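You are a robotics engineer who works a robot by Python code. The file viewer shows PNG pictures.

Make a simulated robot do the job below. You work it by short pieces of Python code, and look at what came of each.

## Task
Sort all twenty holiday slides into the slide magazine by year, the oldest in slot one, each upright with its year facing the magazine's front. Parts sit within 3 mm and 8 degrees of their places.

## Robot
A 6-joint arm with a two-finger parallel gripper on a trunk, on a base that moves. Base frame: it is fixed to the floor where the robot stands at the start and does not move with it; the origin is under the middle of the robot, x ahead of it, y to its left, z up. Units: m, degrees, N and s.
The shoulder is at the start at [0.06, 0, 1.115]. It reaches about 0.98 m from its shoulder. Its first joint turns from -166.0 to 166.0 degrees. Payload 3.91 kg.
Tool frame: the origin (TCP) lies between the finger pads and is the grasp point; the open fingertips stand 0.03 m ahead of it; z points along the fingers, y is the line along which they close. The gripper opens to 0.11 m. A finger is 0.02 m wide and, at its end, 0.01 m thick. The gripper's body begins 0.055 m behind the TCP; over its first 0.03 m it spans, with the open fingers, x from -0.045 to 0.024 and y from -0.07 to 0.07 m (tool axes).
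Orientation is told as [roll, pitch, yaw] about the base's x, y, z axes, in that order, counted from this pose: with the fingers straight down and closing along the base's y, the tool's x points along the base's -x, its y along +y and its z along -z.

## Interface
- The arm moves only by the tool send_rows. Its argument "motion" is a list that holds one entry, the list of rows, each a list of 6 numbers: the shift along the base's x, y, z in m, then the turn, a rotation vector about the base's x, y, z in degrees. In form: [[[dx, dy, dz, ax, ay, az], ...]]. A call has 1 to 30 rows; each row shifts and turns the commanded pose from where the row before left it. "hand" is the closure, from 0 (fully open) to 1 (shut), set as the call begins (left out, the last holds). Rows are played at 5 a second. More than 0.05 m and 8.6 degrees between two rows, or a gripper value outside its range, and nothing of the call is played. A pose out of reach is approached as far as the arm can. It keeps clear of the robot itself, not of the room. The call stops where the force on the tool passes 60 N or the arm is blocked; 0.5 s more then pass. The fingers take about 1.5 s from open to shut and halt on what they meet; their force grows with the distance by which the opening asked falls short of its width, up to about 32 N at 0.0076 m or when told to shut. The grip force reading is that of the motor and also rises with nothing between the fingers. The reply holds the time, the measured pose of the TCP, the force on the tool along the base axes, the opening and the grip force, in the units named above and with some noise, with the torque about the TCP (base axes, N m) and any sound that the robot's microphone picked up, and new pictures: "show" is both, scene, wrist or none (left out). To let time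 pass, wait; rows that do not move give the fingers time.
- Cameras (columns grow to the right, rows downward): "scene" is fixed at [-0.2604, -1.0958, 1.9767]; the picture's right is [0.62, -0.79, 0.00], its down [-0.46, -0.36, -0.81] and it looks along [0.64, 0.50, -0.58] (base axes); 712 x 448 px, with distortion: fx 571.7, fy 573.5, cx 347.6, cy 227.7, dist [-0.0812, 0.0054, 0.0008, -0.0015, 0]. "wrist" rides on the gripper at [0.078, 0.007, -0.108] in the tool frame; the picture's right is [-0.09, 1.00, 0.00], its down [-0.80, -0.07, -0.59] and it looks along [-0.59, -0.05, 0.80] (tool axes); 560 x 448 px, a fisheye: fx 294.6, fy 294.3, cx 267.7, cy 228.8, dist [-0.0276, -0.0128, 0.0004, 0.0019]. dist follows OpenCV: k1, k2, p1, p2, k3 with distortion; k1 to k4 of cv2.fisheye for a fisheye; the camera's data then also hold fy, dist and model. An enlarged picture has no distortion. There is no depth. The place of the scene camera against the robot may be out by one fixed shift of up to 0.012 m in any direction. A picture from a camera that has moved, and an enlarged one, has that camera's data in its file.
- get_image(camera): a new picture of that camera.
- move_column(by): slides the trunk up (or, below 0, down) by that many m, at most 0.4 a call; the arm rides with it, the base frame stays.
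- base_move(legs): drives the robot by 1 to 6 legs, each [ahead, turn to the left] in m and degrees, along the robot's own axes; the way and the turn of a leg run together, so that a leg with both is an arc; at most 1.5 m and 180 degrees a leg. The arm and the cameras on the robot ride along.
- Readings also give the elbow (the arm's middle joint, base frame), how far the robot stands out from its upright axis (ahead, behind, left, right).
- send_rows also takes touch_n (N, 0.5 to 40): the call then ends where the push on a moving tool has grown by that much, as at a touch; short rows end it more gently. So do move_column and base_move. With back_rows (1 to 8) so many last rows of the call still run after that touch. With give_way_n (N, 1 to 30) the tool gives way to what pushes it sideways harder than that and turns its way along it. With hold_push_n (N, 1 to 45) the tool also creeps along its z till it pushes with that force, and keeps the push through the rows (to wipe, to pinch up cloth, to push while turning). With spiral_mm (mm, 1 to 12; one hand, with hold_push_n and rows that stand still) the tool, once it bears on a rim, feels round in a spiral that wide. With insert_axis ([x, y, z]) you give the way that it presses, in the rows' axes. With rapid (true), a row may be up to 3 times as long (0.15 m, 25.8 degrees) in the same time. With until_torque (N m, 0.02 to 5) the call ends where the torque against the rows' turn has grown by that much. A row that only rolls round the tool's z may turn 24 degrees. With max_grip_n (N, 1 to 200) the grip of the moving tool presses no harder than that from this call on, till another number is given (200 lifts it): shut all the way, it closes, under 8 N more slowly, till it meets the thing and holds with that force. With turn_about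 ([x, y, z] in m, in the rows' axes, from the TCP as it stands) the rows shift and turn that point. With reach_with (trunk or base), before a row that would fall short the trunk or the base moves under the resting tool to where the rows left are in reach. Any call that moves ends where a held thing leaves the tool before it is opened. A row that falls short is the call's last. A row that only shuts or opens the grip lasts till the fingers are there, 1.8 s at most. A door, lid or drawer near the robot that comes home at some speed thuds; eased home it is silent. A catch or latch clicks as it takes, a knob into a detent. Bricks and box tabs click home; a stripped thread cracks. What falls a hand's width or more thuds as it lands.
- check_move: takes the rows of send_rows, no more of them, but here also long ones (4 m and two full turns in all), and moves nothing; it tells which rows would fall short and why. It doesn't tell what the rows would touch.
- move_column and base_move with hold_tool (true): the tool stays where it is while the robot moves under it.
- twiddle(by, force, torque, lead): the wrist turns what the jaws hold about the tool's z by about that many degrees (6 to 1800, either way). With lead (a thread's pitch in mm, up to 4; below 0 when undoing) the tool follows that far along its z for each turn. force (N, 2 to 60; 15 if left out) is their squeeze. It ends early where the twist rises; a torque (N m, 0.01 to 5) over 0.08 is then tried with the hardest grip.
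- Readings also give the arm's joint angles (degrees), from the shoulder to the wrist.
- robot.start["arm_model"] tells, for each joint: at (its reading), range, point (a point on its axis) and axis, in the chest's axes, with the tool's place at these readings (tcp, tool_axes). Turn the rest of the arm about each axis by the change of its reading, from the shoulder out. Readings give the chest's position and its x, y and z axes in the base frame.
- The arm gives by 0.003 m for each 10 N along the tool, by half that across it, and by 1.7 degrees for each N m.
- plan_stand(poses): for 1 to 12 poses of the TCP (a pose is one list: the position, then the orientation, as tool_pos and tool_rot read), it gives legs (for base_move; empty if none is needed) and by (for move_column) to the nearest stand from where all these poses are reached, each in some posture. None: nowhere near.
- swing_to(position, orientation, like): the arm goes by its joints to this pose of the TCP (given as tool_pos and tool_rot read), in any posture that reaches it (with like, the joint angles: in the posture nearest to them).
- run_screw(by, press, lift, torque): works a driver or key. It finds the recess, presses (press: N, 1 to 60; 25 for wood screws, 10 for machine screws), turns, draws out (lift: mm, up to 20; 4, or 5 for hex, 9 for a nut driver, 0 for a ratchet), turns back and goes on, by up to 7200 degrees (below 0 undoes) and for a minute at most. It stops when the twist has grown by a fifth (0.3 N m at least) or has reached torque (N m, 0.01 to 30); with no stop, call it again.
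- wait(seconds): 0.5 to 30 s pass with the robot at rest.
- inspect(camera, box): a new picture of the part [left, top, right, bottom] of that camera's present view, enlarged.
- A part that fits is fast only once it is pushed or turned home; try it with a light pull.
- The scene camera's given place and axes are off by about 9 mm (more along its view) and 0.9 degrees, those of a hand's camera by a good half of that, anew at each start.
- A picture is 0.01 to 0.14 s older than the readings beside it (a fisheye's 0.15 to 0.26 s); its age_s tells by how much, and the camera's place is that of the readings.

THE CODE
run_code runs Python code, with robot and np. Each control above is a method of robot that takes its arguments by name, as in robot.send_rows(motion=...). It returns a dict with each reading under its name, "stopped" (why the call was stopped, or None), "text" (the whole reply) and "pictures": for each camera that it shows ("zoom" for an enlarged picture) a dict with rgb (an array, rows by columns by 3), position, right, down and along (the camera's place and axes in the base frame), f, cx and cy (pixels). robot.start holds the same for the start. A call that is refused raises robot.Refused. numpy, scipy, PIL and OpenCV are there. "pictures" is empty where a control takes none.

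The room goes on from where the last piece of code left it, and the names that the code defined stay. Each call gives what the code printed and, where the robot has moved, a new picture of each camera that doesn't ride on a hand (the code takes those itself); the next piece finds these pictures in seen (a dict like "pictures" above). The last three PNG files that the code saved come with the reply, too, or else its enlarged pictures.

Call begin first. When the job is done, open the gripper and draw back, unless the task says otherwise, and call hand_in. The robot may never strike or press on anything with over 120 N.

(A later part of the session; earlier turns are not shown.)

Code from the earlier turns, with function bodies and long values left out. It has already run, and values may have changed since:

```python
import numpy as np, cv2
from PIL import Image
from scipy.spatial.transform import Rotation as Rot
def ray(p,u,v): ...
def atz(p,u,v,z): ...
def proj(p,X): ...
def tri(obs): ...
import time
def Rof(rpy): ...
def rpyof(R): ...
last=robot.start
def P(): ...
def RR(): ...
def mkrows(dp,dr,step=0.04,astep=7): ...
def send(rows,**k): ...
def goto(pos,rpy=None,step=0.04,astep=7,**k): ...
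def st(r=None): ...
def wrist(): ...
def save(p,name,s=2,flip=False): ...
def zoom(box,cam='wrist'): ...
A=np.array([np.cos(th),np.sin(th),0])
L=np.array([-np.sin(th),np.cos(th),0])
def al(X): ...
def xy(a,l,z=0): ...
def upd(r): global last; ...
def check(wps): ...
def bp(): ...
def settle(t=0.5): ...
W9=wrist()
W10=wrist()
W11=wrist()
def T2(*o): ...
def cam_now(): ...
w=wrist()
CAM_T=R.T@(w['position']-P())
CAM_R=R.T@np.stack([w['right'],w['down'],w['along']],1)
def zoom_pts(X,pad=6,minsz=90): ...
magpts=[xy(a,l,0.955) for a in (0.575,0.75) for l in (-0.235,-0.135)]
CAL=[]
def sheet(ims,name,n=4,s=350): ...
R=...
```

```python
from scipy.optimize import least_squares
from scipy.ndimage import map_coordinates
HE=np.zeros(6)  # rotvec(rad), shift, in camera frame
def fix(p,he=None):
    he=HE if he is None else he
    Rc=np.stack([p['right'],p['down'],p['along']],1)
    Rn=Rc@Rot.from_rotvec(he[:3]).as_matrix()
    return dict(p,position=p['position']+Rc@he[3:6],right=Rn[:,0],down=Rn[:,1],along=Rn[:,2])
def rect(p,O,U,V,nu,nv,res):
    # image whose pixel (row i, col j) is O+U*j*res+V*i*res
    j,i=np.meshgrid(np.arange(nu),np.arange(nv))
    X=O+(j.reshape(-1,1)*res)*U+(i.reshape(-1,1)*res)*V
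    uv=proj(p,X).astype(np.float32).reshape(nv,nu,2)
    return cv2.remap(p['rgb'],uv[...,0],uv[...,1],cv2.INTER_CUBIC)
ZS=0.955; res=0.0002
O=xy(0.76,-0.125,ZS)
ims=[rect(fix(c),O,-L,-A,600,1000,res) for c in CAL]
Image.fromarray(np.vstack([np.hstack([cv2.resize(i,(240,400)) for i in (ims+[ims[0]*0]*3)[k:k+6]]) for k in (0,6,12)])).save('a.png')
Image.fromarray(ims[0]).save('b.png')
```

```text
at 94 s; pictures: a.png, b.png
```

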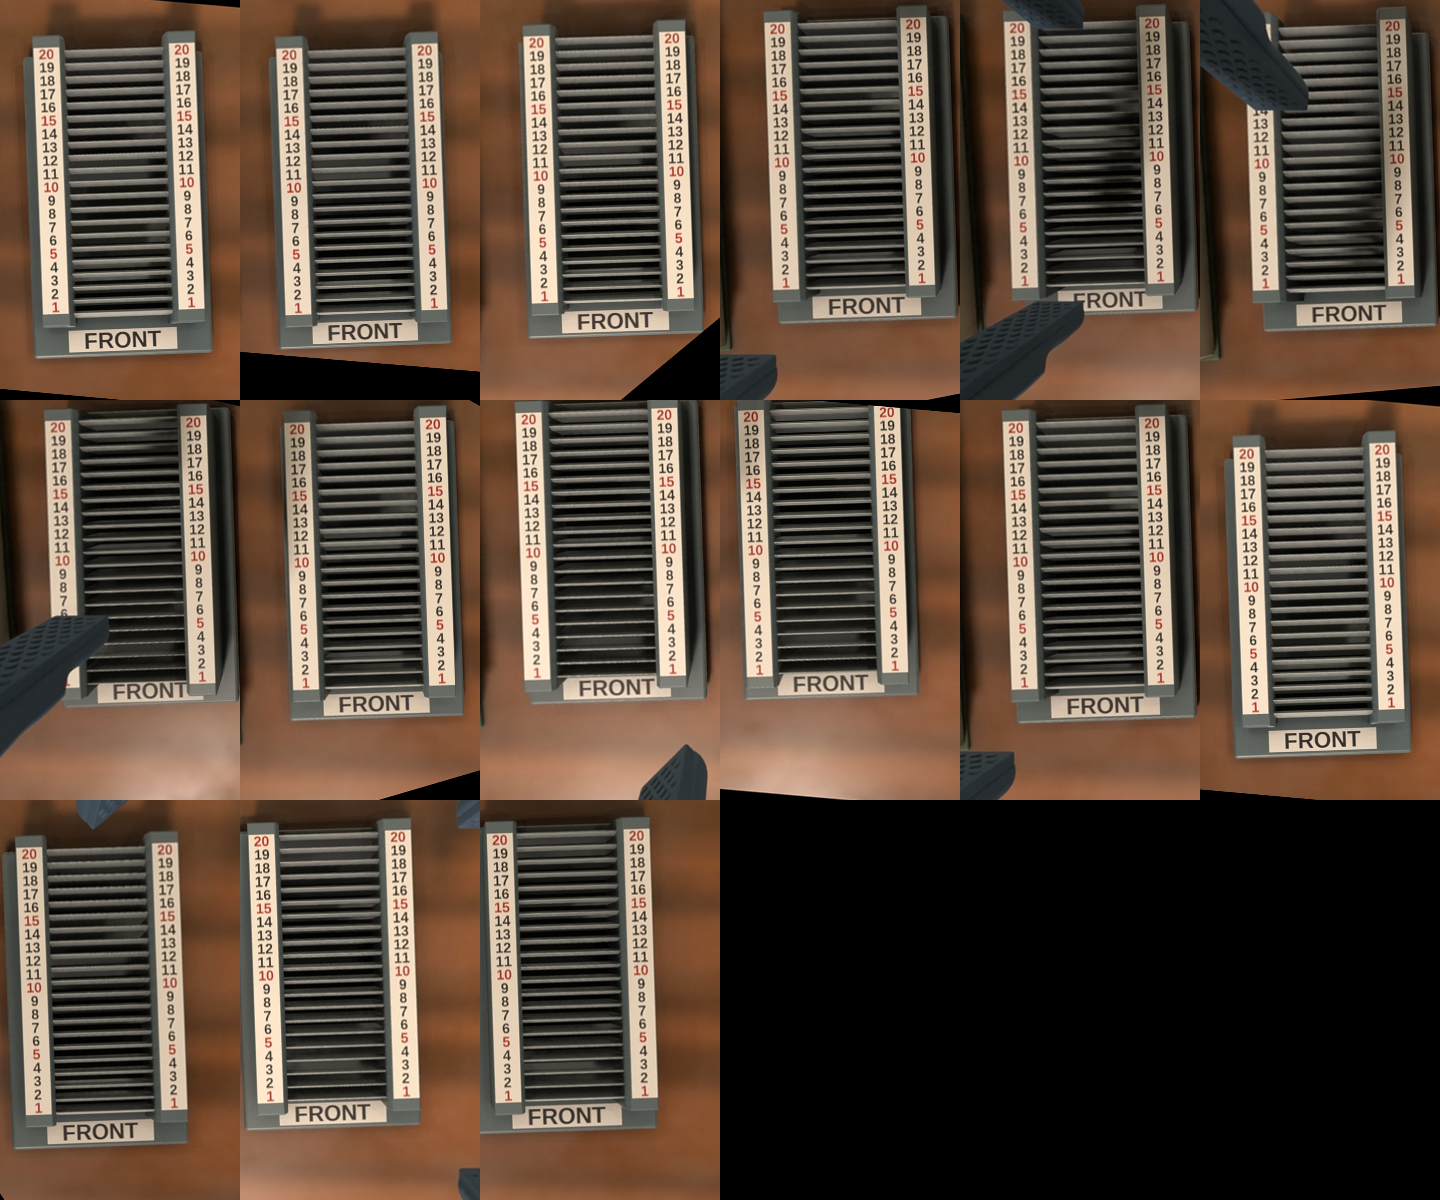

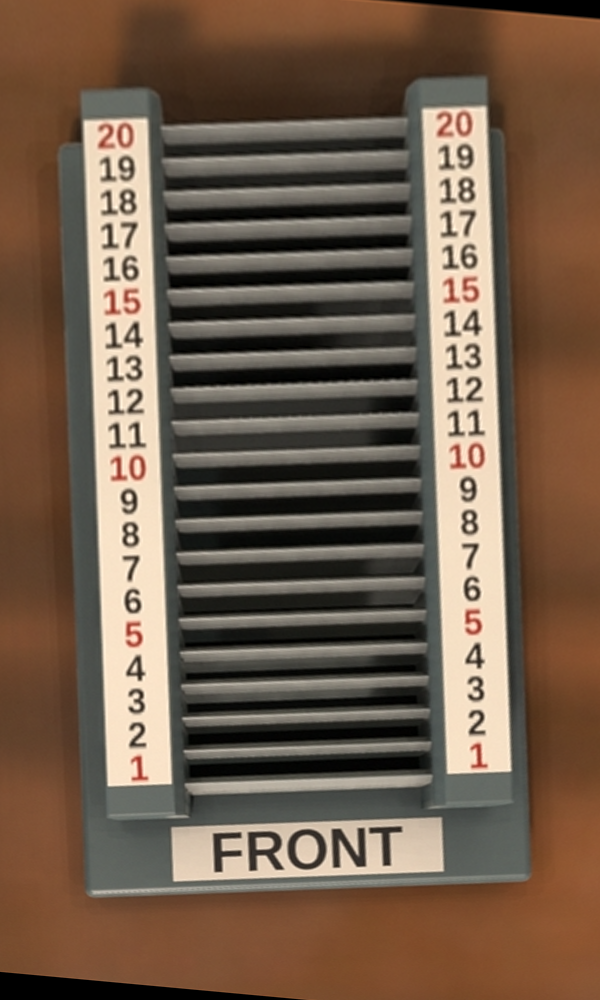

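```python
def subpix(m):
    i,j=np.unravel_index(np.argmax(m),m.shape); di=dj=0
    if 0<i<m.shape[0]-1: di=0.5*(m[i-1,j]-m[i+1,j])/(m[i-1,j]-2*m[i,j]+m[i+1,j])
    if 0<j<m.shape[1]-1: dj=0.5*(m[i,j-1]-m[i,j+1])/(m[i,j-1]-2*m[i,j]+m[i,j+1])
    return i+di,j+dj,m[i,j]
feat=[(117,152),(122,302),(128,468),(134,635),(138,752),(455,141),(461,290),(467,456),(473,622),(478,740)]
X0=np.array([O-L*u*res-A*v*res for u,v in feat])
def observe(views,X,ref,hw=(26,30),srch=90,thr=0.7):
    obs=[]
    for k,x in enumerate(X):
        tm=rect(fix(ref),x+L*hw[0]*res+A*hw[1]*res,-L,-A,2*hw[0]+1,2*hw[1]+1,res)
        for vi,c in enumerate(views):
            cf=fix(c)
            im=rect(cf,x+L*(hw[0]+srch)*res+A*(hw[1]+srch)*res,-L,-A,2*(hw[0]+srch)+1,2*(hw[1]+srch)+1,res)
            i,j,s=subpix(cv2.matchTemplate(im,tm,cv2.TM_CCOEFF_NORMED))
            if s>thr:
                y=x-L*(j-srch)*res-A*(i-srch)*res
                obs.append((vi,k,proj(cf,y)[0],s))
    return obs
def ba(views,obs,X,he):
    def f(p):
        cs=[fix(c,p[:6]) for c in views]; Xs=p[6:].reshape(-1,3)
        out=[]
        for vi,k,uv,s in obs:
            c=cs[vi]; d=(Xs[k]-c['position'])@c['along']
            out.append((proj(c,Xs[k])[0]-uv)*d/c['f']*1000)
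        return np.concatenate(out)
    s=least_squares(f,np.r_[he,X.ravel()],loss='soft_l1',f_scale=0.3,x_scale=0.001)
    return s.x[:6],s.x[6:].reshape(-1,3),s.fun.reshape(-1,2)
XM=X0
for it,sr in enumerate((90,25,15)):
    obs=observe(CAL,XM,CAL[0],srch=sr,thr=0.8)
    HE,XM,e=ba(CAL,obs,XM,HE)
    print(len(obs),np.degrees(HE[:3]),HE[3:]*1000,np.sqrt((e**2).mean()))
print(np.array([al(x) for x in XM]))
for vi in range(len(CAL)):
    m=[i for i,o in enumerate(obs) if o[0]==vi]; print(vi,len(m),e[m].mean(0),e[m].std(0))
```

```text
140 [-0.1062 -0.4256 -0.1662] [  6.3097  18.8312 -12.073 ] 0.7164405043779993
146 [-0.1143 -0.4906 -0.1273] [  6.512   24.6538 -19.7352] 0.48764475483387715
146 [-0.1173 -0.4848 -0.1233] [  6.4841  24.5113 -19.5617] 0.48826032582855566
[[ 0.7401 -0.144   0.9842]
 [ 0.7095 -0.145   0.9843]
 [ 0.6756 -0.146   0.9844]
 [ 0.6418 -0.1472  0.9848]
 [ 0.6182 -0.1479  0.9848]
 [ 0.7415 -0.2127  0.9845]
 [ 0.7111 -0.2136  0.9847]
 [ 0.6774 -0.2145  0.9849]
 [ 0.6439 -0.2155  0.9851]
 [ 0.6201 -0.2163  0.9852]]
0 10 [ 0.2012 -0.0609] [0.1015 0.1671]
1 10 [1.1486 0.2576] [0.0446 0.1079]
2 10 [-0.1828 -0.573 ] [0.0995 0.1556]
3 10 [-0.0975  0.131 ] [0.0604 0.0908]
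4 10 [ 0.0708 -0.3806] [0.0899 0.0652]
5 8 [-0.636 -0.155] [0.09  0.053]
6 8 [0.2409 0.0755] [0.1343 0.0979]
7 10 [-0.8045  0.3986] [0.1595 0.1212]
8 10 [-1.1457 -0.0135] [0.0899 0.0742]
9 10 [0.3248 0.3855] [0.1311 0.1444]
10 10 [ 0.1826 -0.6883] [0.0728 0.1124]
11 10 [ 0.4125 -0.1764] [0.0903 0.081 ]
12 10 [0.2086 0.6295] [0.0442 0.0468]
13 10 [-0.6616 -0.2853] [0.098  0.1064]
14 10 [-0.2113  0.3408] [0.2677 0.1902]
at 94 s; pictures: none, as the robot has not moved
```

```python
HE=np.zeros(6)
def gotoR(pos,R,**k): return goto(pos,rpyof(R),**k)
def Rtool(yaw,ta=0,tl=0):
    # tool down with this yaw, then tilted about cabinet axes A (ta) and L (tl), degrees
    return Rot.from_rotvec(np.radians(ta)*A+np.radians(tl)*L).as_matrix()@Rof([0,0,yaw])
goto(xy(0.66,-0.185,1.12),[0,0,15])
for (a,l,z,yaw,ta,tl) in [(0.68,-0.185,1.08,15,0,25),(0.60,-0.185,1.08,15,0,-20),(0.65,-0.14,1.08,15,-25,0),(0.62,-0.14,1.10,60,-10,0),(0.66,-0.14,1.08,105,-25,0),(0.62,-0.18,1.08,105,0,-25),(0.68,-0.16,1.08,105,0,20)]:
    gotoR(xy(a,l,z),Rtool(yaw,ta,tl)); settle(); st()
    CAL.append(zoom_pts(magpts))
goto(xy(0.66,-0.185,1.10),[0,0,105])
sheet(CAL[15:],'a.png')
XM=X0
for it,sr in enumerate((90,25,15)):
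    obs=observe(CAL,XM,CAL[0],srch=sr,thr=0.8)
    HE,XM,e=ba(CAL,obs,XM,HE)
    print(len(obs),np.degrees(HE[:3]),HE[3:]*1000,np.sqrt((e**2).mean()))
print(np.array([al(x) for x in XM]))
for vi in range(len(CAL)):
    m=[i for i,o in enumerate(obs) if o[0]==vi]; print(vi,len(m),e[m].mean(0),e[m].std(0))
```

```text
t 98.8 pos [0.7047, -0.0025, 1.0807] rot [0.0, 24.8, 14.9] F [-0.1, 0.4, 0.3] T [0.0, 0.0, -0.02] gap 0.1098 grip 0.1
t 101.4 pos [0.6278, -0.0233, 1.0797] rot [-0.3, -20.2, 14.7] F [0.3, 0.3, -0.5] T [0.0, -0.03, 0.03] gap 0.1098 grip 0.1
t 103.5 pos [0.6635, 0.0326, 1.0798] rot [-24.8, 0.1, 15.0] F [0.4, -0.8, -0.2] T [0.01, 0.04, 0.0] gap 0.1098 grip 0.0
t 105.9 pos [0.6346, 0.0241, 1.1025] rot [-7.1, 6.8, 59.4] F [0.5, -0.8, -0.8] T [-0.01, 0.0, 0.03] gap 0.1098 grip 0.0
t 108.2 pos [0.6745, 0.0365, 1.0798] rot [0.2, 25.3, 105.1] F [-0.5, 0.7, 0.4] T [-0.05, 0.0, -0.01] gap 0.1098 grip 0.0
t 110.6 pos [0.6463, -0.0141, 1.0775] rot [-24.8, -0.2, 105.1] F [-0.4, -0.2, 0.1] T [0.0, 0.02, 0.02] gap 0.1098 grip 0.1
t 112.9 pos [0.6963, 0.0217, 1.0812] rot [19.6, 0.0, 105.2] F [0.1, -0.1, -0.5] T [-0.01, -0.01, 0.01] gap 0.1098 grip 0.1
207 [-0.0667 -0.3241 -0.0894] [5.9515 7.1791 3.6334] 0.6813084208218936
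213 [-0.0679 -0.3676 -0.0904] [6.1322 7.1578 3.8895] 0.5444129785779962
213 [-0.0672 -0.3675 -0.0895] [6.1298 7.1609 3.8872] 0.5446402574874816
[[ 0.74   -0.144   0.9545]
 [ 0.7092 -0.1449  0.9546]
 [ 0.6753 -0.1459  0.9547]
 [ 0.6413 -0.147   0.9549]
 [ 0.6176 -0.1477  0.9549]
 [ 0.7416 -0.2129  0.9548]
 [ 0.7111 -0.2138  0.9549]
 [ 0.6772 -0.2147  0.955 ]
 [ 0.6434 -0.2156  0.9551]
 [ 0.6194 -0.2164  0.9551]]
0 10 [ 0.1974 -0.1866] [0.1198 0.228 ]
1 10 [1.0819 0.3232] [0.0292 0.0898]
2 10 [-0.2064 -0.4654] [0.0797 0.1596]
3 10 [-0.1157  0.0949] [0.0333 0.0379]
4 10 [ 0.1218 -0.5412] [0.1085 0.0532]
5 8 [-0.603 -0.152] [0.0424 0.0409]
6 8 [0.0316 0.1356] [0.064  0.0744]
7 10 [-0.5357  0.5119] [0.1637 0.1377]
8 10 [-1.1698  0.1541] [0.0902 0.0556]
9 10 [0.2717 0.747 ] [0.125 0.096]
10 10 [ 0.1614 -0.6473] [0.0424 0.0643]
11 10 [ 0.1436 -0.2151] [0.0805 0.1353]
12 10 [0.1104 0.5571] [0.025  0.0651]
13 10 [-0.7967 -0.237 ] [0.1186 0.0905]
14 10 [-0.7162  0.4976] [0.2595 0.1809]
15 8 [0.1035 0.1349] [0.0628 0.0999]
16 10 [ 0.5949 -0.253 ] [0.114  0.0424]
17 10 [1.045  1.3736] [0.0794 0.0805]
18 9 [-0.3233  0.0919] [0.1676 0.13  ]
19 10 [ 0.0791 -0.0293] [0.1055 0.0602]
20 10 [-0.5863 -0.2664] [0.0957 0.0927]
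21 10 [ 0.4611 -0.8808] [0.2632 0.1661]
at 114 s; pictures: scene, a.png
```

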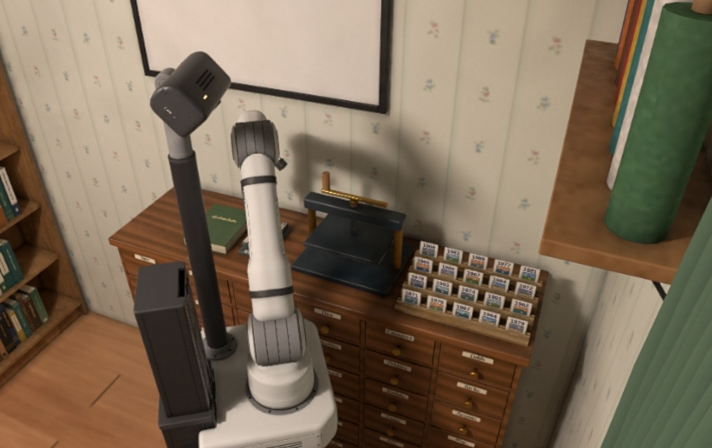

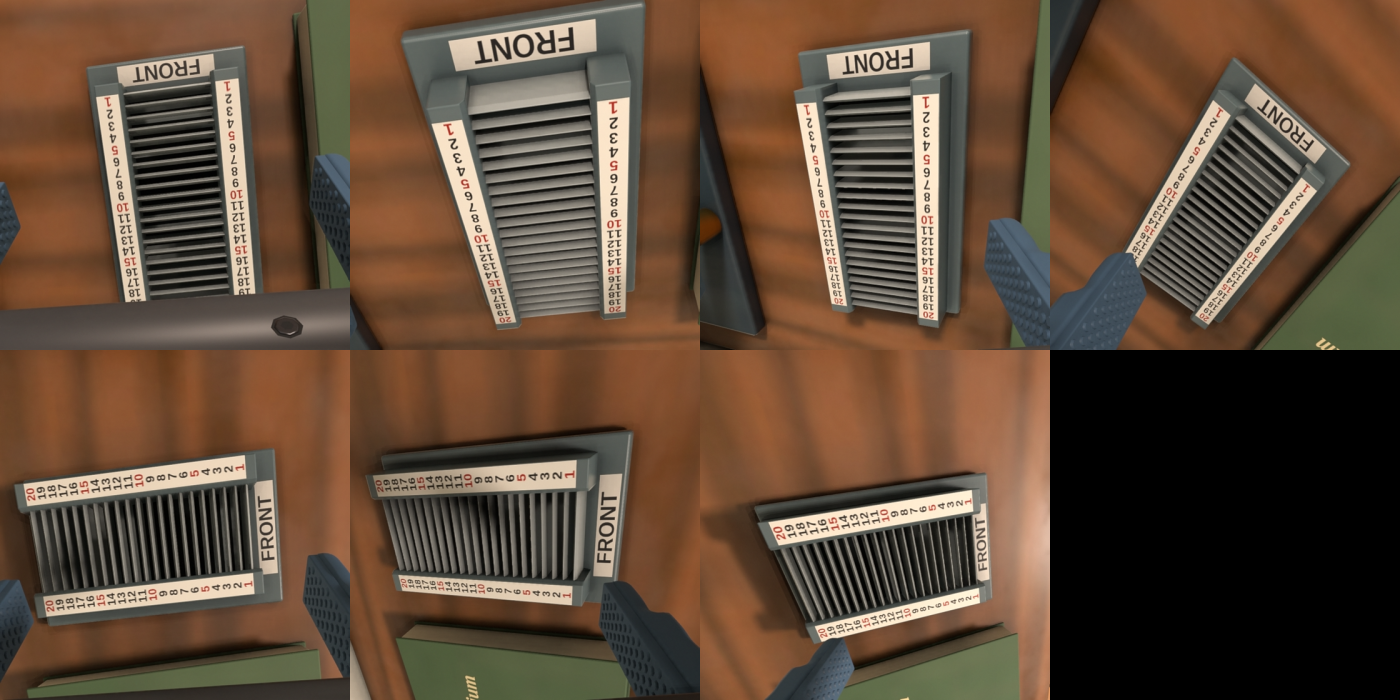

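```python
def ba2(views,obs,X,he,sp=0.6,sr=0.08):
    nv=len(views); nx=len(X)
    from scipy.sparse import lil_matrix
    def cams(p): return [fix(fix(c,p[:6]),p[6+3*nx+6*i:12+3*nx+6*i]) for i,c in enumerate(views)]
    def f(p):
        cs=cams(p); Xs=p[6:6+3*nx].reshape(-1,3); out=[]
        for vi,k,uv,s in obs:
            out.append((proj(cs[vi],Xs[k])[0]-uv)/0.15)
        d=p[6+3*nx:].reshape(-1,6)
        return np.r_[np.concatenate(out),(np.degrees(d[:,:3])/sr).ravel(),(d[:,3:]*1000/sp).ravel()]
    s=least_squares(f,np.r_[he,X.ravel(),np.zeros(6*nv)],loss='soft_l1',f_scale=2,x_scale=0.001)
    return s.x[:6],s.x[6:6+3*nx].reshape(-1,3),s.x[6+3*nx:].reshape(-1,6),s.fun[:2*len(obs)]*0.15,cams(s.x)
t=time.time()
HE,XM,D,e,CF=ba2(CAL,obs,XM,HE); print(time.time()-t)
print(np.degrees(HE[:3]),HE[3:]*1000,e.std())
print(np.array([al(x) for x in XM]))
print(np.degrees(D[:,:3]).std(0),D[:,3:].std(0)*1000)
# nominal camera in the tool frame, averaged
Ts=[];Rs=[]
for c in CAL:
    R=Rof(c['tr']); Ts.append(R.T@(c['position']-c['tp'])); Rs.append(R.T@np.stack([c['right'],c['down'],c['along']],1))
CAM_T=np.mean(Ts,0); CAM_R=Rot.from_matrix(np.array(Rs)).mean().as_matrix(); print(CAM_T,CAM_R)
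TC_R=CAM_R@Rot.from_rotvec(HE[:3]).as_matrix(); TC_T=CAM_T+CAM_R@HE[3:]; print('true cam in tool',TC_T)
def toolpose(cf):
    R=np.stack([cf['right'],cf['down'],cf['along']],1)@TC_R.T
    return cf['position']-R@TC_T,R
for c,cf in zip(CAL,CF):
    p,R=toolpose(cf); p2,R2=toolpose(fix(c))
    print(al(p),al(p-c['tp'])*1000,al(p-p2)*1000,rpyof(R).round(2))
```

```text
40.68984270095825
[-0.313  -0.1808 -0.0247] [5.3141 6.4302 2.6489] 0.03065917701087651
[[ 0.7402 -0.1438  0.9545]
 [ 0.7093 -0.1447  0.9545]
 [ 0.6752 -0.1458  0.9545]
 [ 0.6411 -0.1469  0.9545]
 [ 0.6173 -0.1476  0.9545]
 [ 0.7419 -0.213   0.9546]
 [ 0.7113 -0.214   0.9545]
 [ 0.6773 -0.2149  0.9546]
 [ 0.6433 -0.2158  0.9546]
 [ 0.6192 -0.2167  0.9546]]
[0.0267 0.0276 0.0609] [0.4881 0.4075 0.5053]
[ 0.0778  0.0071 -0.1074] [[-0.0878 -0.8012 -0.592 ]
 [ 0.9961 -0.0705 -0.0524]
 [ 0.0003 -0.5943  0.8043]]
true cam in tool [ 0.0706  0.0118 -0.1091]
[ 0.6691 -0.185   1.0997] [-0.4484  0.7459 -0.6422] [-0.5847  0.0602  0.8801] [-0.34 -0.11 14.73]
[ 0.7098 -0.1841  1.0308] [0.5265 0.4567 1.4082] [0.5956 1.1106 0.1788] [ 0.16  0.12 15.23]
[ 0.7002 -0.1506  1.062 ] [-0.8481  0.5617 -0.0284] [-0.1763 -0.1563  0.2239] [ 0.07  0.09 59.9 ]
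[ 0.6695 -0.1848  1.1   ] [ 0.6494  0.1468 -1.128 ] [ 0.1811 -0.0825  0.1165] [ -0.13  -0.19 105.12]
[ 0.6707 -0.1841  1.02  ] [0.5851 0.7391 0.064 ] [-0.3973 -0.3594 -0.2174] [ -0.01  -0.18 105.09]
[ 0.6216 -0.1841  1.0397] [0.7976 0.2463 0.8767] [ 0.1206 -0.229   0.0427] [  0.26   0.1  105.09]
[ 0.7206 -0.1841  1.0396] [-0.1654  0.4588  0.4193] [ 0.0891  0.1957 -0.228 ] [  0.2    0.05 105.08]
[ 0.67   -0.1195  1.0418] [ 0.9188 -0.7958 -0.1413] [ 0.4681  0.6786 -0.1056] [ -0.33  -0.16 104.58]
[ 0.6614 -0.1867  1.0787] [ 0.2202 -0.3186  0.1198] [0.7453 0.5625 0.1323] [ -0.09   0.04 149.95]
[ 0.63   -0.1847  1.0605] [2.0689 1.5115 0.2605] [-0.7707 -0.3832  0.6047] [   0.05    0.12 -164.85]
[ 0.6707 -0.1846  1.1002] [-0.9209  0.5698 -0.201 ] [-0.0773 -0.5264 -0.4727] [ -0.1   -0.01 104.85]
[ 0.6691 -0.184   1.0791] [ 0.6641  0.3979 -0.9099] [-0.3654  0.1375  0.3428] [ 0.24  0.08 14.94]
[ 0.6805 -0.2082  1.059 ] [0.4815 1.5654 1.2377] [ 0.3887 -0.4153  0.2869] [ -0.2   -0.14 -35.33]
[ 0.6706 -0.2186  1.062 ] [ 0.6527  1.2168 -0.1784] [-0.6508 -0.0462 -0.6026] [ -0.17  -0.1  -74.81]
[ 0.6707 -0.1839  1.1202] [0.2533 1.3695 0.5699] [-0.7487 -0.4863 -1.0773] [  0.24   0.06 -74.79]
[ 0.6799 -0.1848  1.0807] [-0.1132  0.0335 -0.0182] [-0.0443  0.004  -0.1309] [-0.01 24.7  14.85]
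[ 0.6004 -0.1842  1.0795] [-0.0092  0.7993 -0.2499] [-0.0636  0.3645 -0.6726] [ -0.43 -20.09  14.74]
[ 0.6506 -0.1395  1.0798] [1.2751 0.7723 0.0174] [0.893  1.0995 0.3346] [-24.77   0.08  14.99]
[ 0.6206 -0.1401  1.1007] [ 1.4088  0.8848 -1.7874] [ 0.3503 -0.3154 -0.597 ] [-7.11  6.84 59.41]
[ 0.6618 -0.1385  1.0783] [ 0.8625  0.8476 -1.5351] [-0.0594 -0.0905 -0.2277] [  0.19  25.35 105.22]
[ 0.6208 -0.1806  1.0783] [0.1404 0.2997 0.7692] [ 0.2538 -0.5132  0.5858] [-24.9   -0.16 105.21]
[ 0.6797 -0.1596  1.0812] [ 1.5433 -0.3096  0.013 ] [-0.4684 -0.7972  0.8658] [ 19.7    0.03 105.32]
at 114 s; pictures: none, as the robot has not moved
```

```python
ZS=0.9545
res=0.0001
O=xy(0.76,-0.125,ZS)
im=rect(CF[1],O,-L,-A,1100,1700,res)
g=im.astype(float).mean(2)
# strip edges
def edge(prof,i0,w=12):
    d=np.abs(np.gradient(cv2.GaussianBlur(prof.reshape(-1,1),(1,0),0,sigmaY=1.0)[:,0] if False else prof))
    s=slice(max(0,i0-w),i0+w); dd=d[s]**2; k=np.argmax(dd); lo=max(0,k-4); hi=k+5
    return s.start+(np.arange(len(dd))[lo:hi]*dd[lo:hi]).sum()/dd[lo:hi].sum()
Image.fromarray(im).save('a.png')
```

```text
at 114 s; pictures: a.png
```

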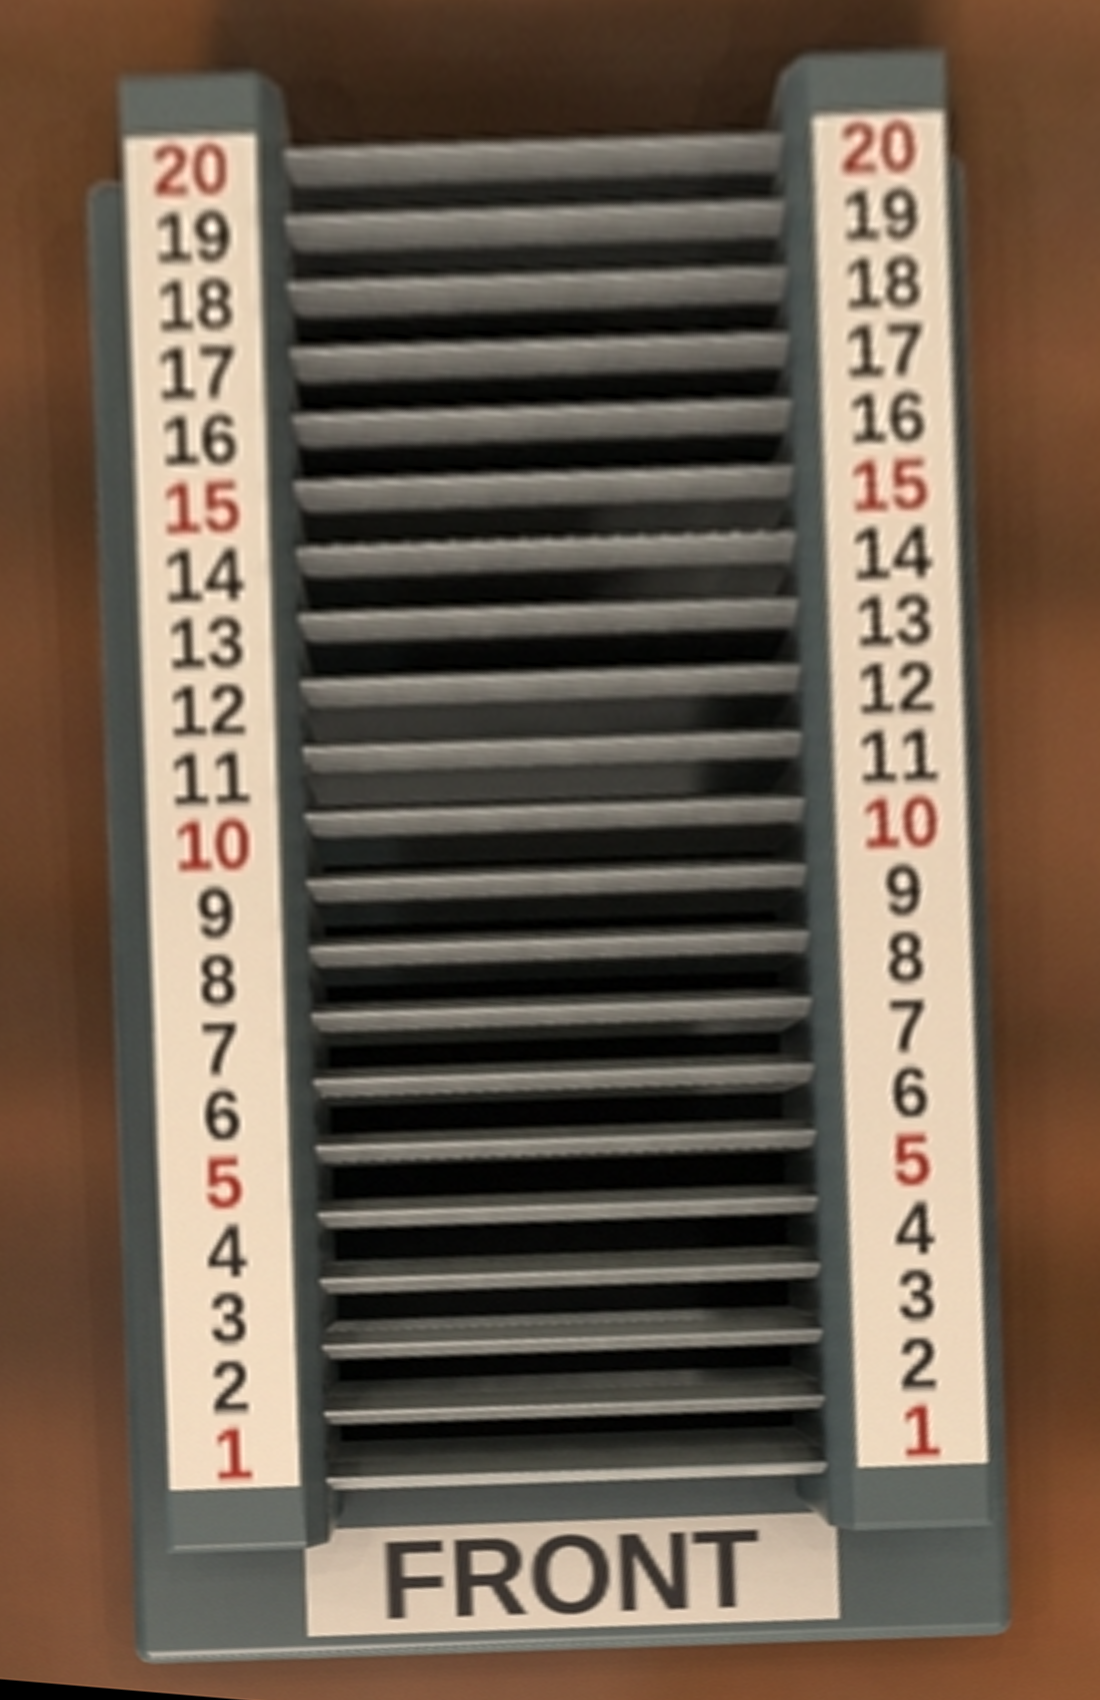

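```python
MC=O-L*0.05565-A*0.0800; mth=np.radians(15+1.925); MYAW=15+1.925
MA=np.array([np.cos(mth),np.sin(mth),0]); ML=np.array([-np.sin(mth),np.cos(mth),0]); UZ=np.array([0,0,1.])
def mg(a,l,z): return np.array([MC[0],MC[1],0])+a*MA+l*ML+z*UZ
def tom(X): d=X-np.array([MC[0],MC[1],0]); return np.array([d@MA,d@ML,d[2]])
print(MC,al(MC))
PITCH=0.00677
outs=[]
for vi in (1,9,7,13):
    im=rect(CF[vi],mg(0.075,0.035,0.9515),-ML,-MA,350,750,0.0002).copy()
    for k in range(21):
        y=int(round((0.075-(k-10)*PITCH)/0.0002)); im[y,150:200]=(255,0,0)
    for l in (-0.025,0.025): im[:,int(round((0.035-l)/0.0002))][::3]=(0,255,0)
    outs.append(im); print(tom(CF[vi]['position']))
save(np.hstack(outs),'a.png',1.3)
```

```text
[0.7036 0.0015 0.9545] [ 0.68   -0.1807  0.9545]
[-0.0403  0.0091  1.1401]
[ 0.0198 -0.0163  1.1697]
[-0.0232 -0.0089  1.1506]
[0.0036 0.0328 1.171 ]
at 114 s; pictures: a.png
```

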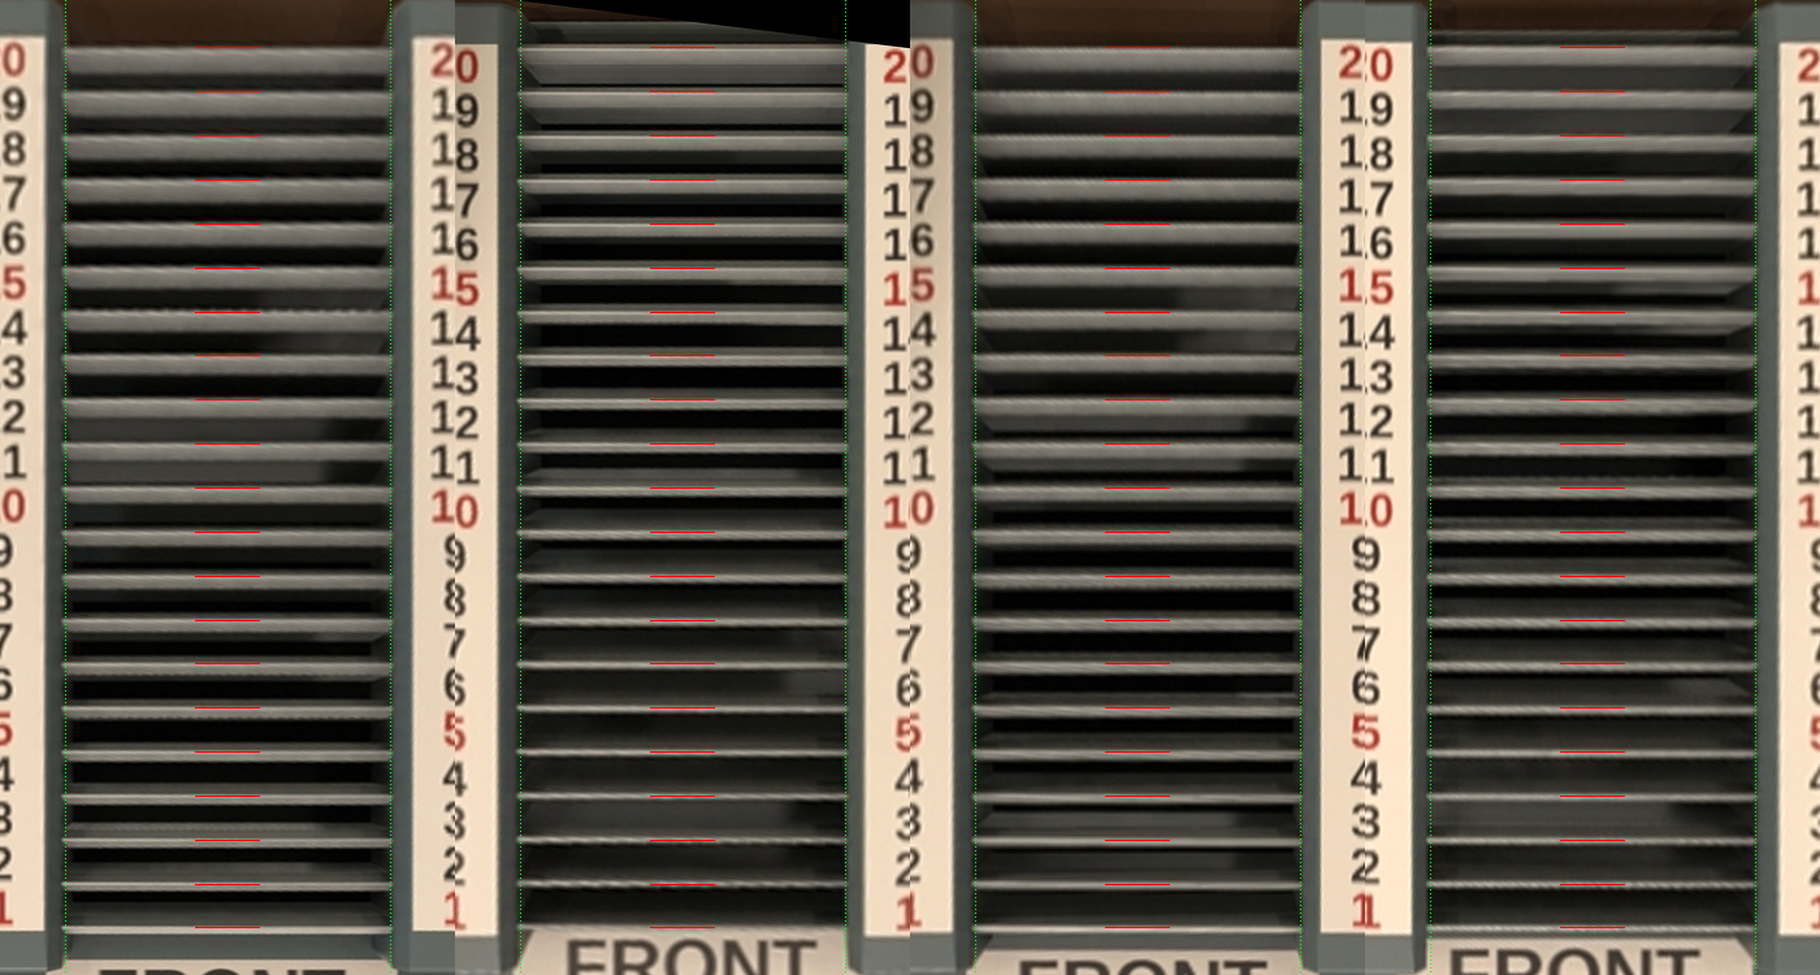

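```python
# templates of the strips (top-down), in the magazine frame
TR=0.0002
SF=[(a,l) for l in (0.0344,-0.0344) for a in (-0.0609,-0.0406,-0.0203,0.0,0.0203,0.0406,0.0609)]
HW=(36,44)
def patch(cf,a,l,s=0):
    return rect(cf,mg(a+(HW[1]+s)*TR,l+(HW[0]+s)*TR,ZS),-ML,-MA,2*(HW[0]+s)+1,2*(HW[1]+s)+1,TR)
TM=[np.mean([patch(CF[v],a,l).astype(np.float32) for v in (1,7,13,11)],0) for a,l in SF]
def locate(p,srch=(20,5),verbose=False,thr=0.9):
    cf=fix(p); d=np.zeros(6); c=cf
    for s in srch:
        X=[];U=[]
        for (a,l),tm in zip(SF,TM):
            uv=proj(c,[mg(a+da,l+dl,ZS) for da in (-.009,.009) for dl in (-.007,.007)])
            if uv.min()<0 or uv[:,0].max()>p['rgb'].shape[1] or uv[:,1].max()>p['rgb'].shape[0]: continue
            i,j,sc=subpix(cv2.matchTemplate(patch(c,a,l,s).astype(np.float32),tm,cv2.TM_CCOEFF_NORMED))
            if sc>(thr if s<10 else thr-0.08):
                X.append(mg(a,l,ZS)); U.append(proj(c,mg(a-(i-s)*TR,l-(j-s)*TR,ZS))[0])
        if len(X)<3: print('locate: few features',len(X)); return None
        X=np.array(X);U=np.array(U)
        f=lambda d: np.r_[((proj(fix(cf,d),X)-U)/0.15).ravel(),np.degrees(d[:3])/0.05,d[3:]*1000/0.6]
        so=least_squares(f,d,x_scale=0.001,loss='soft_l1',f_scale=2); d=so.x; c=fix(cf,d)
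    c['n']=len(X); c['rms']=float(np.sqrt((so.fun[:-6]**2).mean())*0.15)
    if verbose: print('n',len(X),'rms',round(c['rms'],3),np.degrees(d[:3]).round(2),(d[3:]*1000).round(2))
    return c
magpts=[mg(a,l,ZS) for a in (-0.072,0.072) for l in (-0.043,0.043)]
def where(verbose=True):
    c=locate(zoom_pts(magpts,pad=3),verbose=verbose); p,R=toolpose(c); return p,R,c
settle(); p,R,c=where(); print(al(p),rpyof(R))
CP=p.copy(); CR=R.copy()
def mv(pos,R=None,step=0.04,astep=7,**k):
    global CP,CR
    R=CR if R is None else R
    dp=np.array(pos,float)-CP; dr=Rot.from_matrix(R@CR.T).as_rotvec(degrees=True)
    r=send(mkrows(dp,dr,step,astep),**k)
    if r['stopped'] or 'out of reach' in r['text']:
        CP=P(); CR=RR(); print('command pose reset')
    else: CP=np.array(pos,float); CR=R.copy()
    return r
RM=Rof([0,0,MYAW+90])
for (a,l,z) in [(0,0,1.08),(-0.06,0,1.04),(0.06,0,1.04),(0.06,0,1.01),(0,0,1.08),(-0.06,0,1.04)]:
    mv(mg(a,l,z),RM); settle(); p,R,c=where(); print((tom(p)-[a,l,z])*1000,(rpyof(R)-rpyof(RM)).round(2),(tom(P())-[a,l,z])*1000)
```

```text
n 14 rms 0.022 [-0.03 -0.04  0.06] [-0.04  0.3   0.9 ]
[ 0.6621 -0.185   1.0999] [  0.0208  -0.1538 105.1625]
n 14 rms 0.025 [ 0.04 -0.02  0.14] [ 0.87 -1.13  0.15]
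[ 0.0984 -0.5649 -0.0485] [-0.19  0.25 -0.25] [1.02   0.2097 0.6   ]
n 11 rms 0.052 [ 0.01 -0.12  0.03] [ 0.12  0.58 -1.33]
[ 1.0339 -0.3059  0.166 ] [-0.1   0.32 -0.25] [-1.064   0.9141  0.7   ]
n 11 rms 0.027 [ 0.02 -0.02  0.05] [ 1.35 -0.92 -0.34]
[0.56   0.2699 0.4211] [-0.14  0.28 -0.27] [-0.0447  0.1499  0.1   ]
n 11 rms 0.046 [-0.01 -0.03  0.09] [ 0.65  0.43 -1.59]
[0.6623 0.5397 1.1355] [-0.2   0.29 -0.27] [-0.8143  1.7429  1.3   ]
n 14 rms 0.02 [-0.03 -0.01  0.01] [ 0.2   1.43 -0.34]
[1.5562 0.7749 0.1272] [-0.18  0.28 -0.26] [0.995 1.158 0.4  ]
n 11 rms 0.031 [-0.03 -0.01 -0.01] [-0.79  1.15  0.55]
[ 0.8346 -0.3578  1.2432] [-0.15  0.36 -0.28] [ 0.1465 -0.6041  1.4   ]
at 123 s; pictures: scene, 179_zoom.png, 182_zoom.png, 185_zoom.png
```

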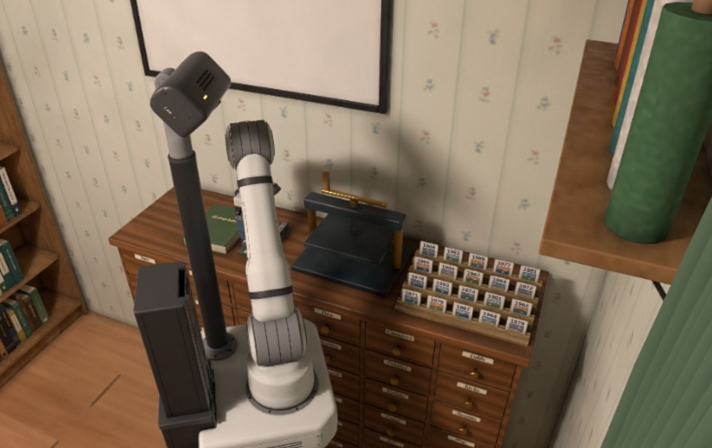

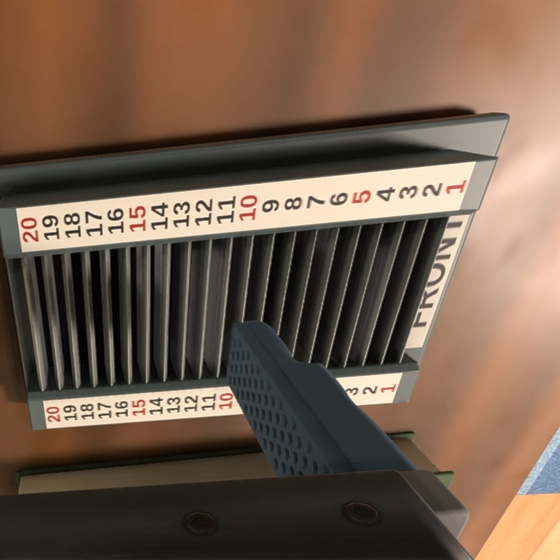

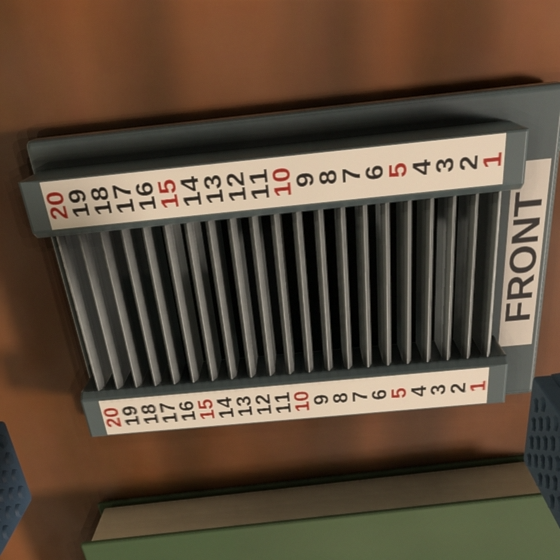

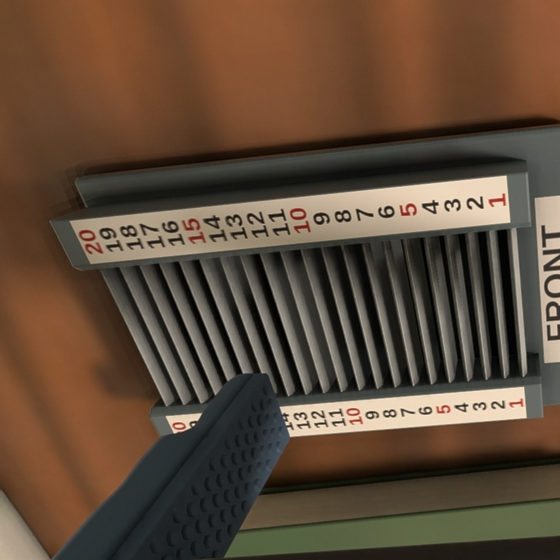

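```python
def nudge(dp,dr=np.zeros(3),**k):
    return mv(CP+dp,Rot.from_rotvec(dr,degrees=True).as_matrix()@CR,**k)
def rerr(Rt,R): return Rot.from_matrix(Rt@R.T).as_rotvec(degrees=True)
tgt=mg(0,0,1.04)
mv(tgt,RM); settle()
for i in range(4):
    p,R,c=where(False); print('err',(tom(p)-tom(tgt))*1000,rerr(RM,R).round(2))
    nudge(tgt-p,rerr(RM,R)); settle()
p,R,c=where(False); print('err',(tom(p)-tom(tgt))*1000,rerr(RM,R).round(2))
for i in range(4):
    nudge(-UZ*0.01); settle(); p,R,c=where(False); print('down',(tom(p)-tom(tgt))*1000,rerr(RM,R).round(2))
for d in (0.0003,0.0003,0.0003,-0.0003,-0.0003,-0.0003):
    nudge(MA*d); settle(); p,R,c=where(False); print('a',d,(tom(p)-tom(tgt))*1000,rerr(RM,R).round(2))
for d in (0.0003,0.0003,0.0003,-0.0003,-0.0003,-0.0003):
    nudge(ML*d); settle(); p,R,c=where(False); print('l',d,(tom(p)-tom(tgt))*1000,rerr(RM,R).round(2))
save(c,'a.png',1)
```

```text
err [0.5426 0.443  0.2096] [0.22 0.22 0.25]
err [-0.2607 -0.149   0.0337] [-0.17 -0.09 -0.24]
err [-0.1327  0.0069 -0.2127] [-0.19 -0.08  0.25]
err [0.1955 0.5663 0.5347] [ 0.59 -0.19 -0.24]
err [ 0.3044 -0.7184  0.3166] [-0.13 -0.05  0.26]
down [ 0.4496 -0.4995 -9.9082] [-0.2  -0.06  0.27]
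down [ -0.1197  -0.547  -20.0162] [-0.18 -0.08  0.25]
down [  0.2497  -1.3125 -29.5274] [-0.13 -0.04  0.26]
down [  0.1763  -1.2673 -39.7262] [-0.14 -0.07  0.25]
a 0.0003 [  0.2466  -1.1911 -39.6849] [-0.14 -0.07  0.25]
a 0.0003 [  0.2329  -1.217  -39.6944] [-0.14 -0.07  0.25]
a 0.0003 [  1.2811  -0.7449 -39.8962] [-0.14 -0.07  0.27]
a -0.0003 [  1.1985  -0.7731 -39.8874] [-0.14 -0.07  0.27]
a -0.0003 [  0.2989  -1.1019 -40.1298] [-0.19 -0.06  0.26]
a -0.0003 [  0.3203  -1.0948 -40.1399] [-0.19 -0.06  0.26]
l 0.0003 [  0.3184  -1.0991 -40.1345] [-0.19 -0.06  0.26]
l 0.0003 [  0.0659  -0.1162 -40.3346] [-0.17 -0.13  0.25]
l 0.0003 [  0.0665  -0.1147 -40.32  ] [-0.17 -0.13  0.25]
l -0.0003 [  0.0692  -0.1141 -40.3209] [-0.17 -0.13  0.25]
l -0.0003 [  0.0623  -0.1108 -40.3284] [-0.17 -0.13  0.25]
l -0.0003 [  0.0645  -0.1153 -40.3226] [-0.17 -0.13  0.25]
at 143 s; pictures: scene, a.png
```

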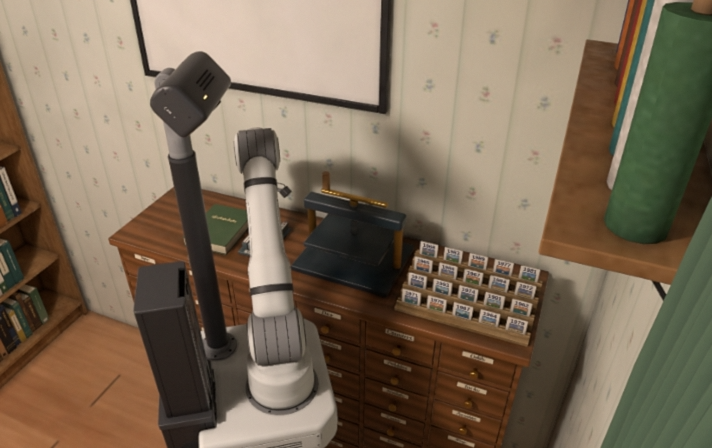

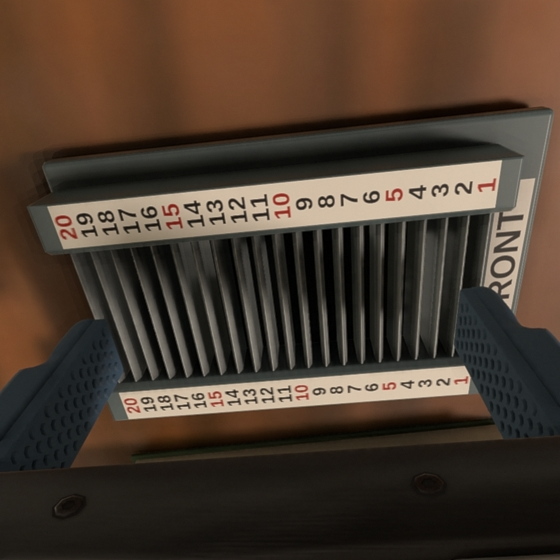

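```python
mv(mg(0,0,1.13)); mv(xy(0.53,-0.2,1.13)); mv(xy(0.53,-0.83,1.13)); 
mv(xy(0.55,-0.83,1.13),Rtool(15,0,-15)); settle(); st()
w=wrist(); save(w,'a.png')
RK=[]
for l0,l1 in ((-0.66,-0.84),(-0.82,-1.01)):
    RK.append(zoom_pts([xy(a,l,z) for a,z in ((0.55,0.92),(0.72,1.025)) for l in (l0,l1)],pad=8))
save(RK[0],'b.png',1.8); save(RK[1],'c.png',1.8)
```

```text
t 153.1 pos [0.7468, -0.6588, 1.13] rot [0.1, -14.8, 15.0] F [-0.8, -0.8, -0.8] T [0.01, -0.01, 0.0] gap 0.1098 grip 0.0
at 153 s; pictures: scene, a.png, b.png, c.png
```

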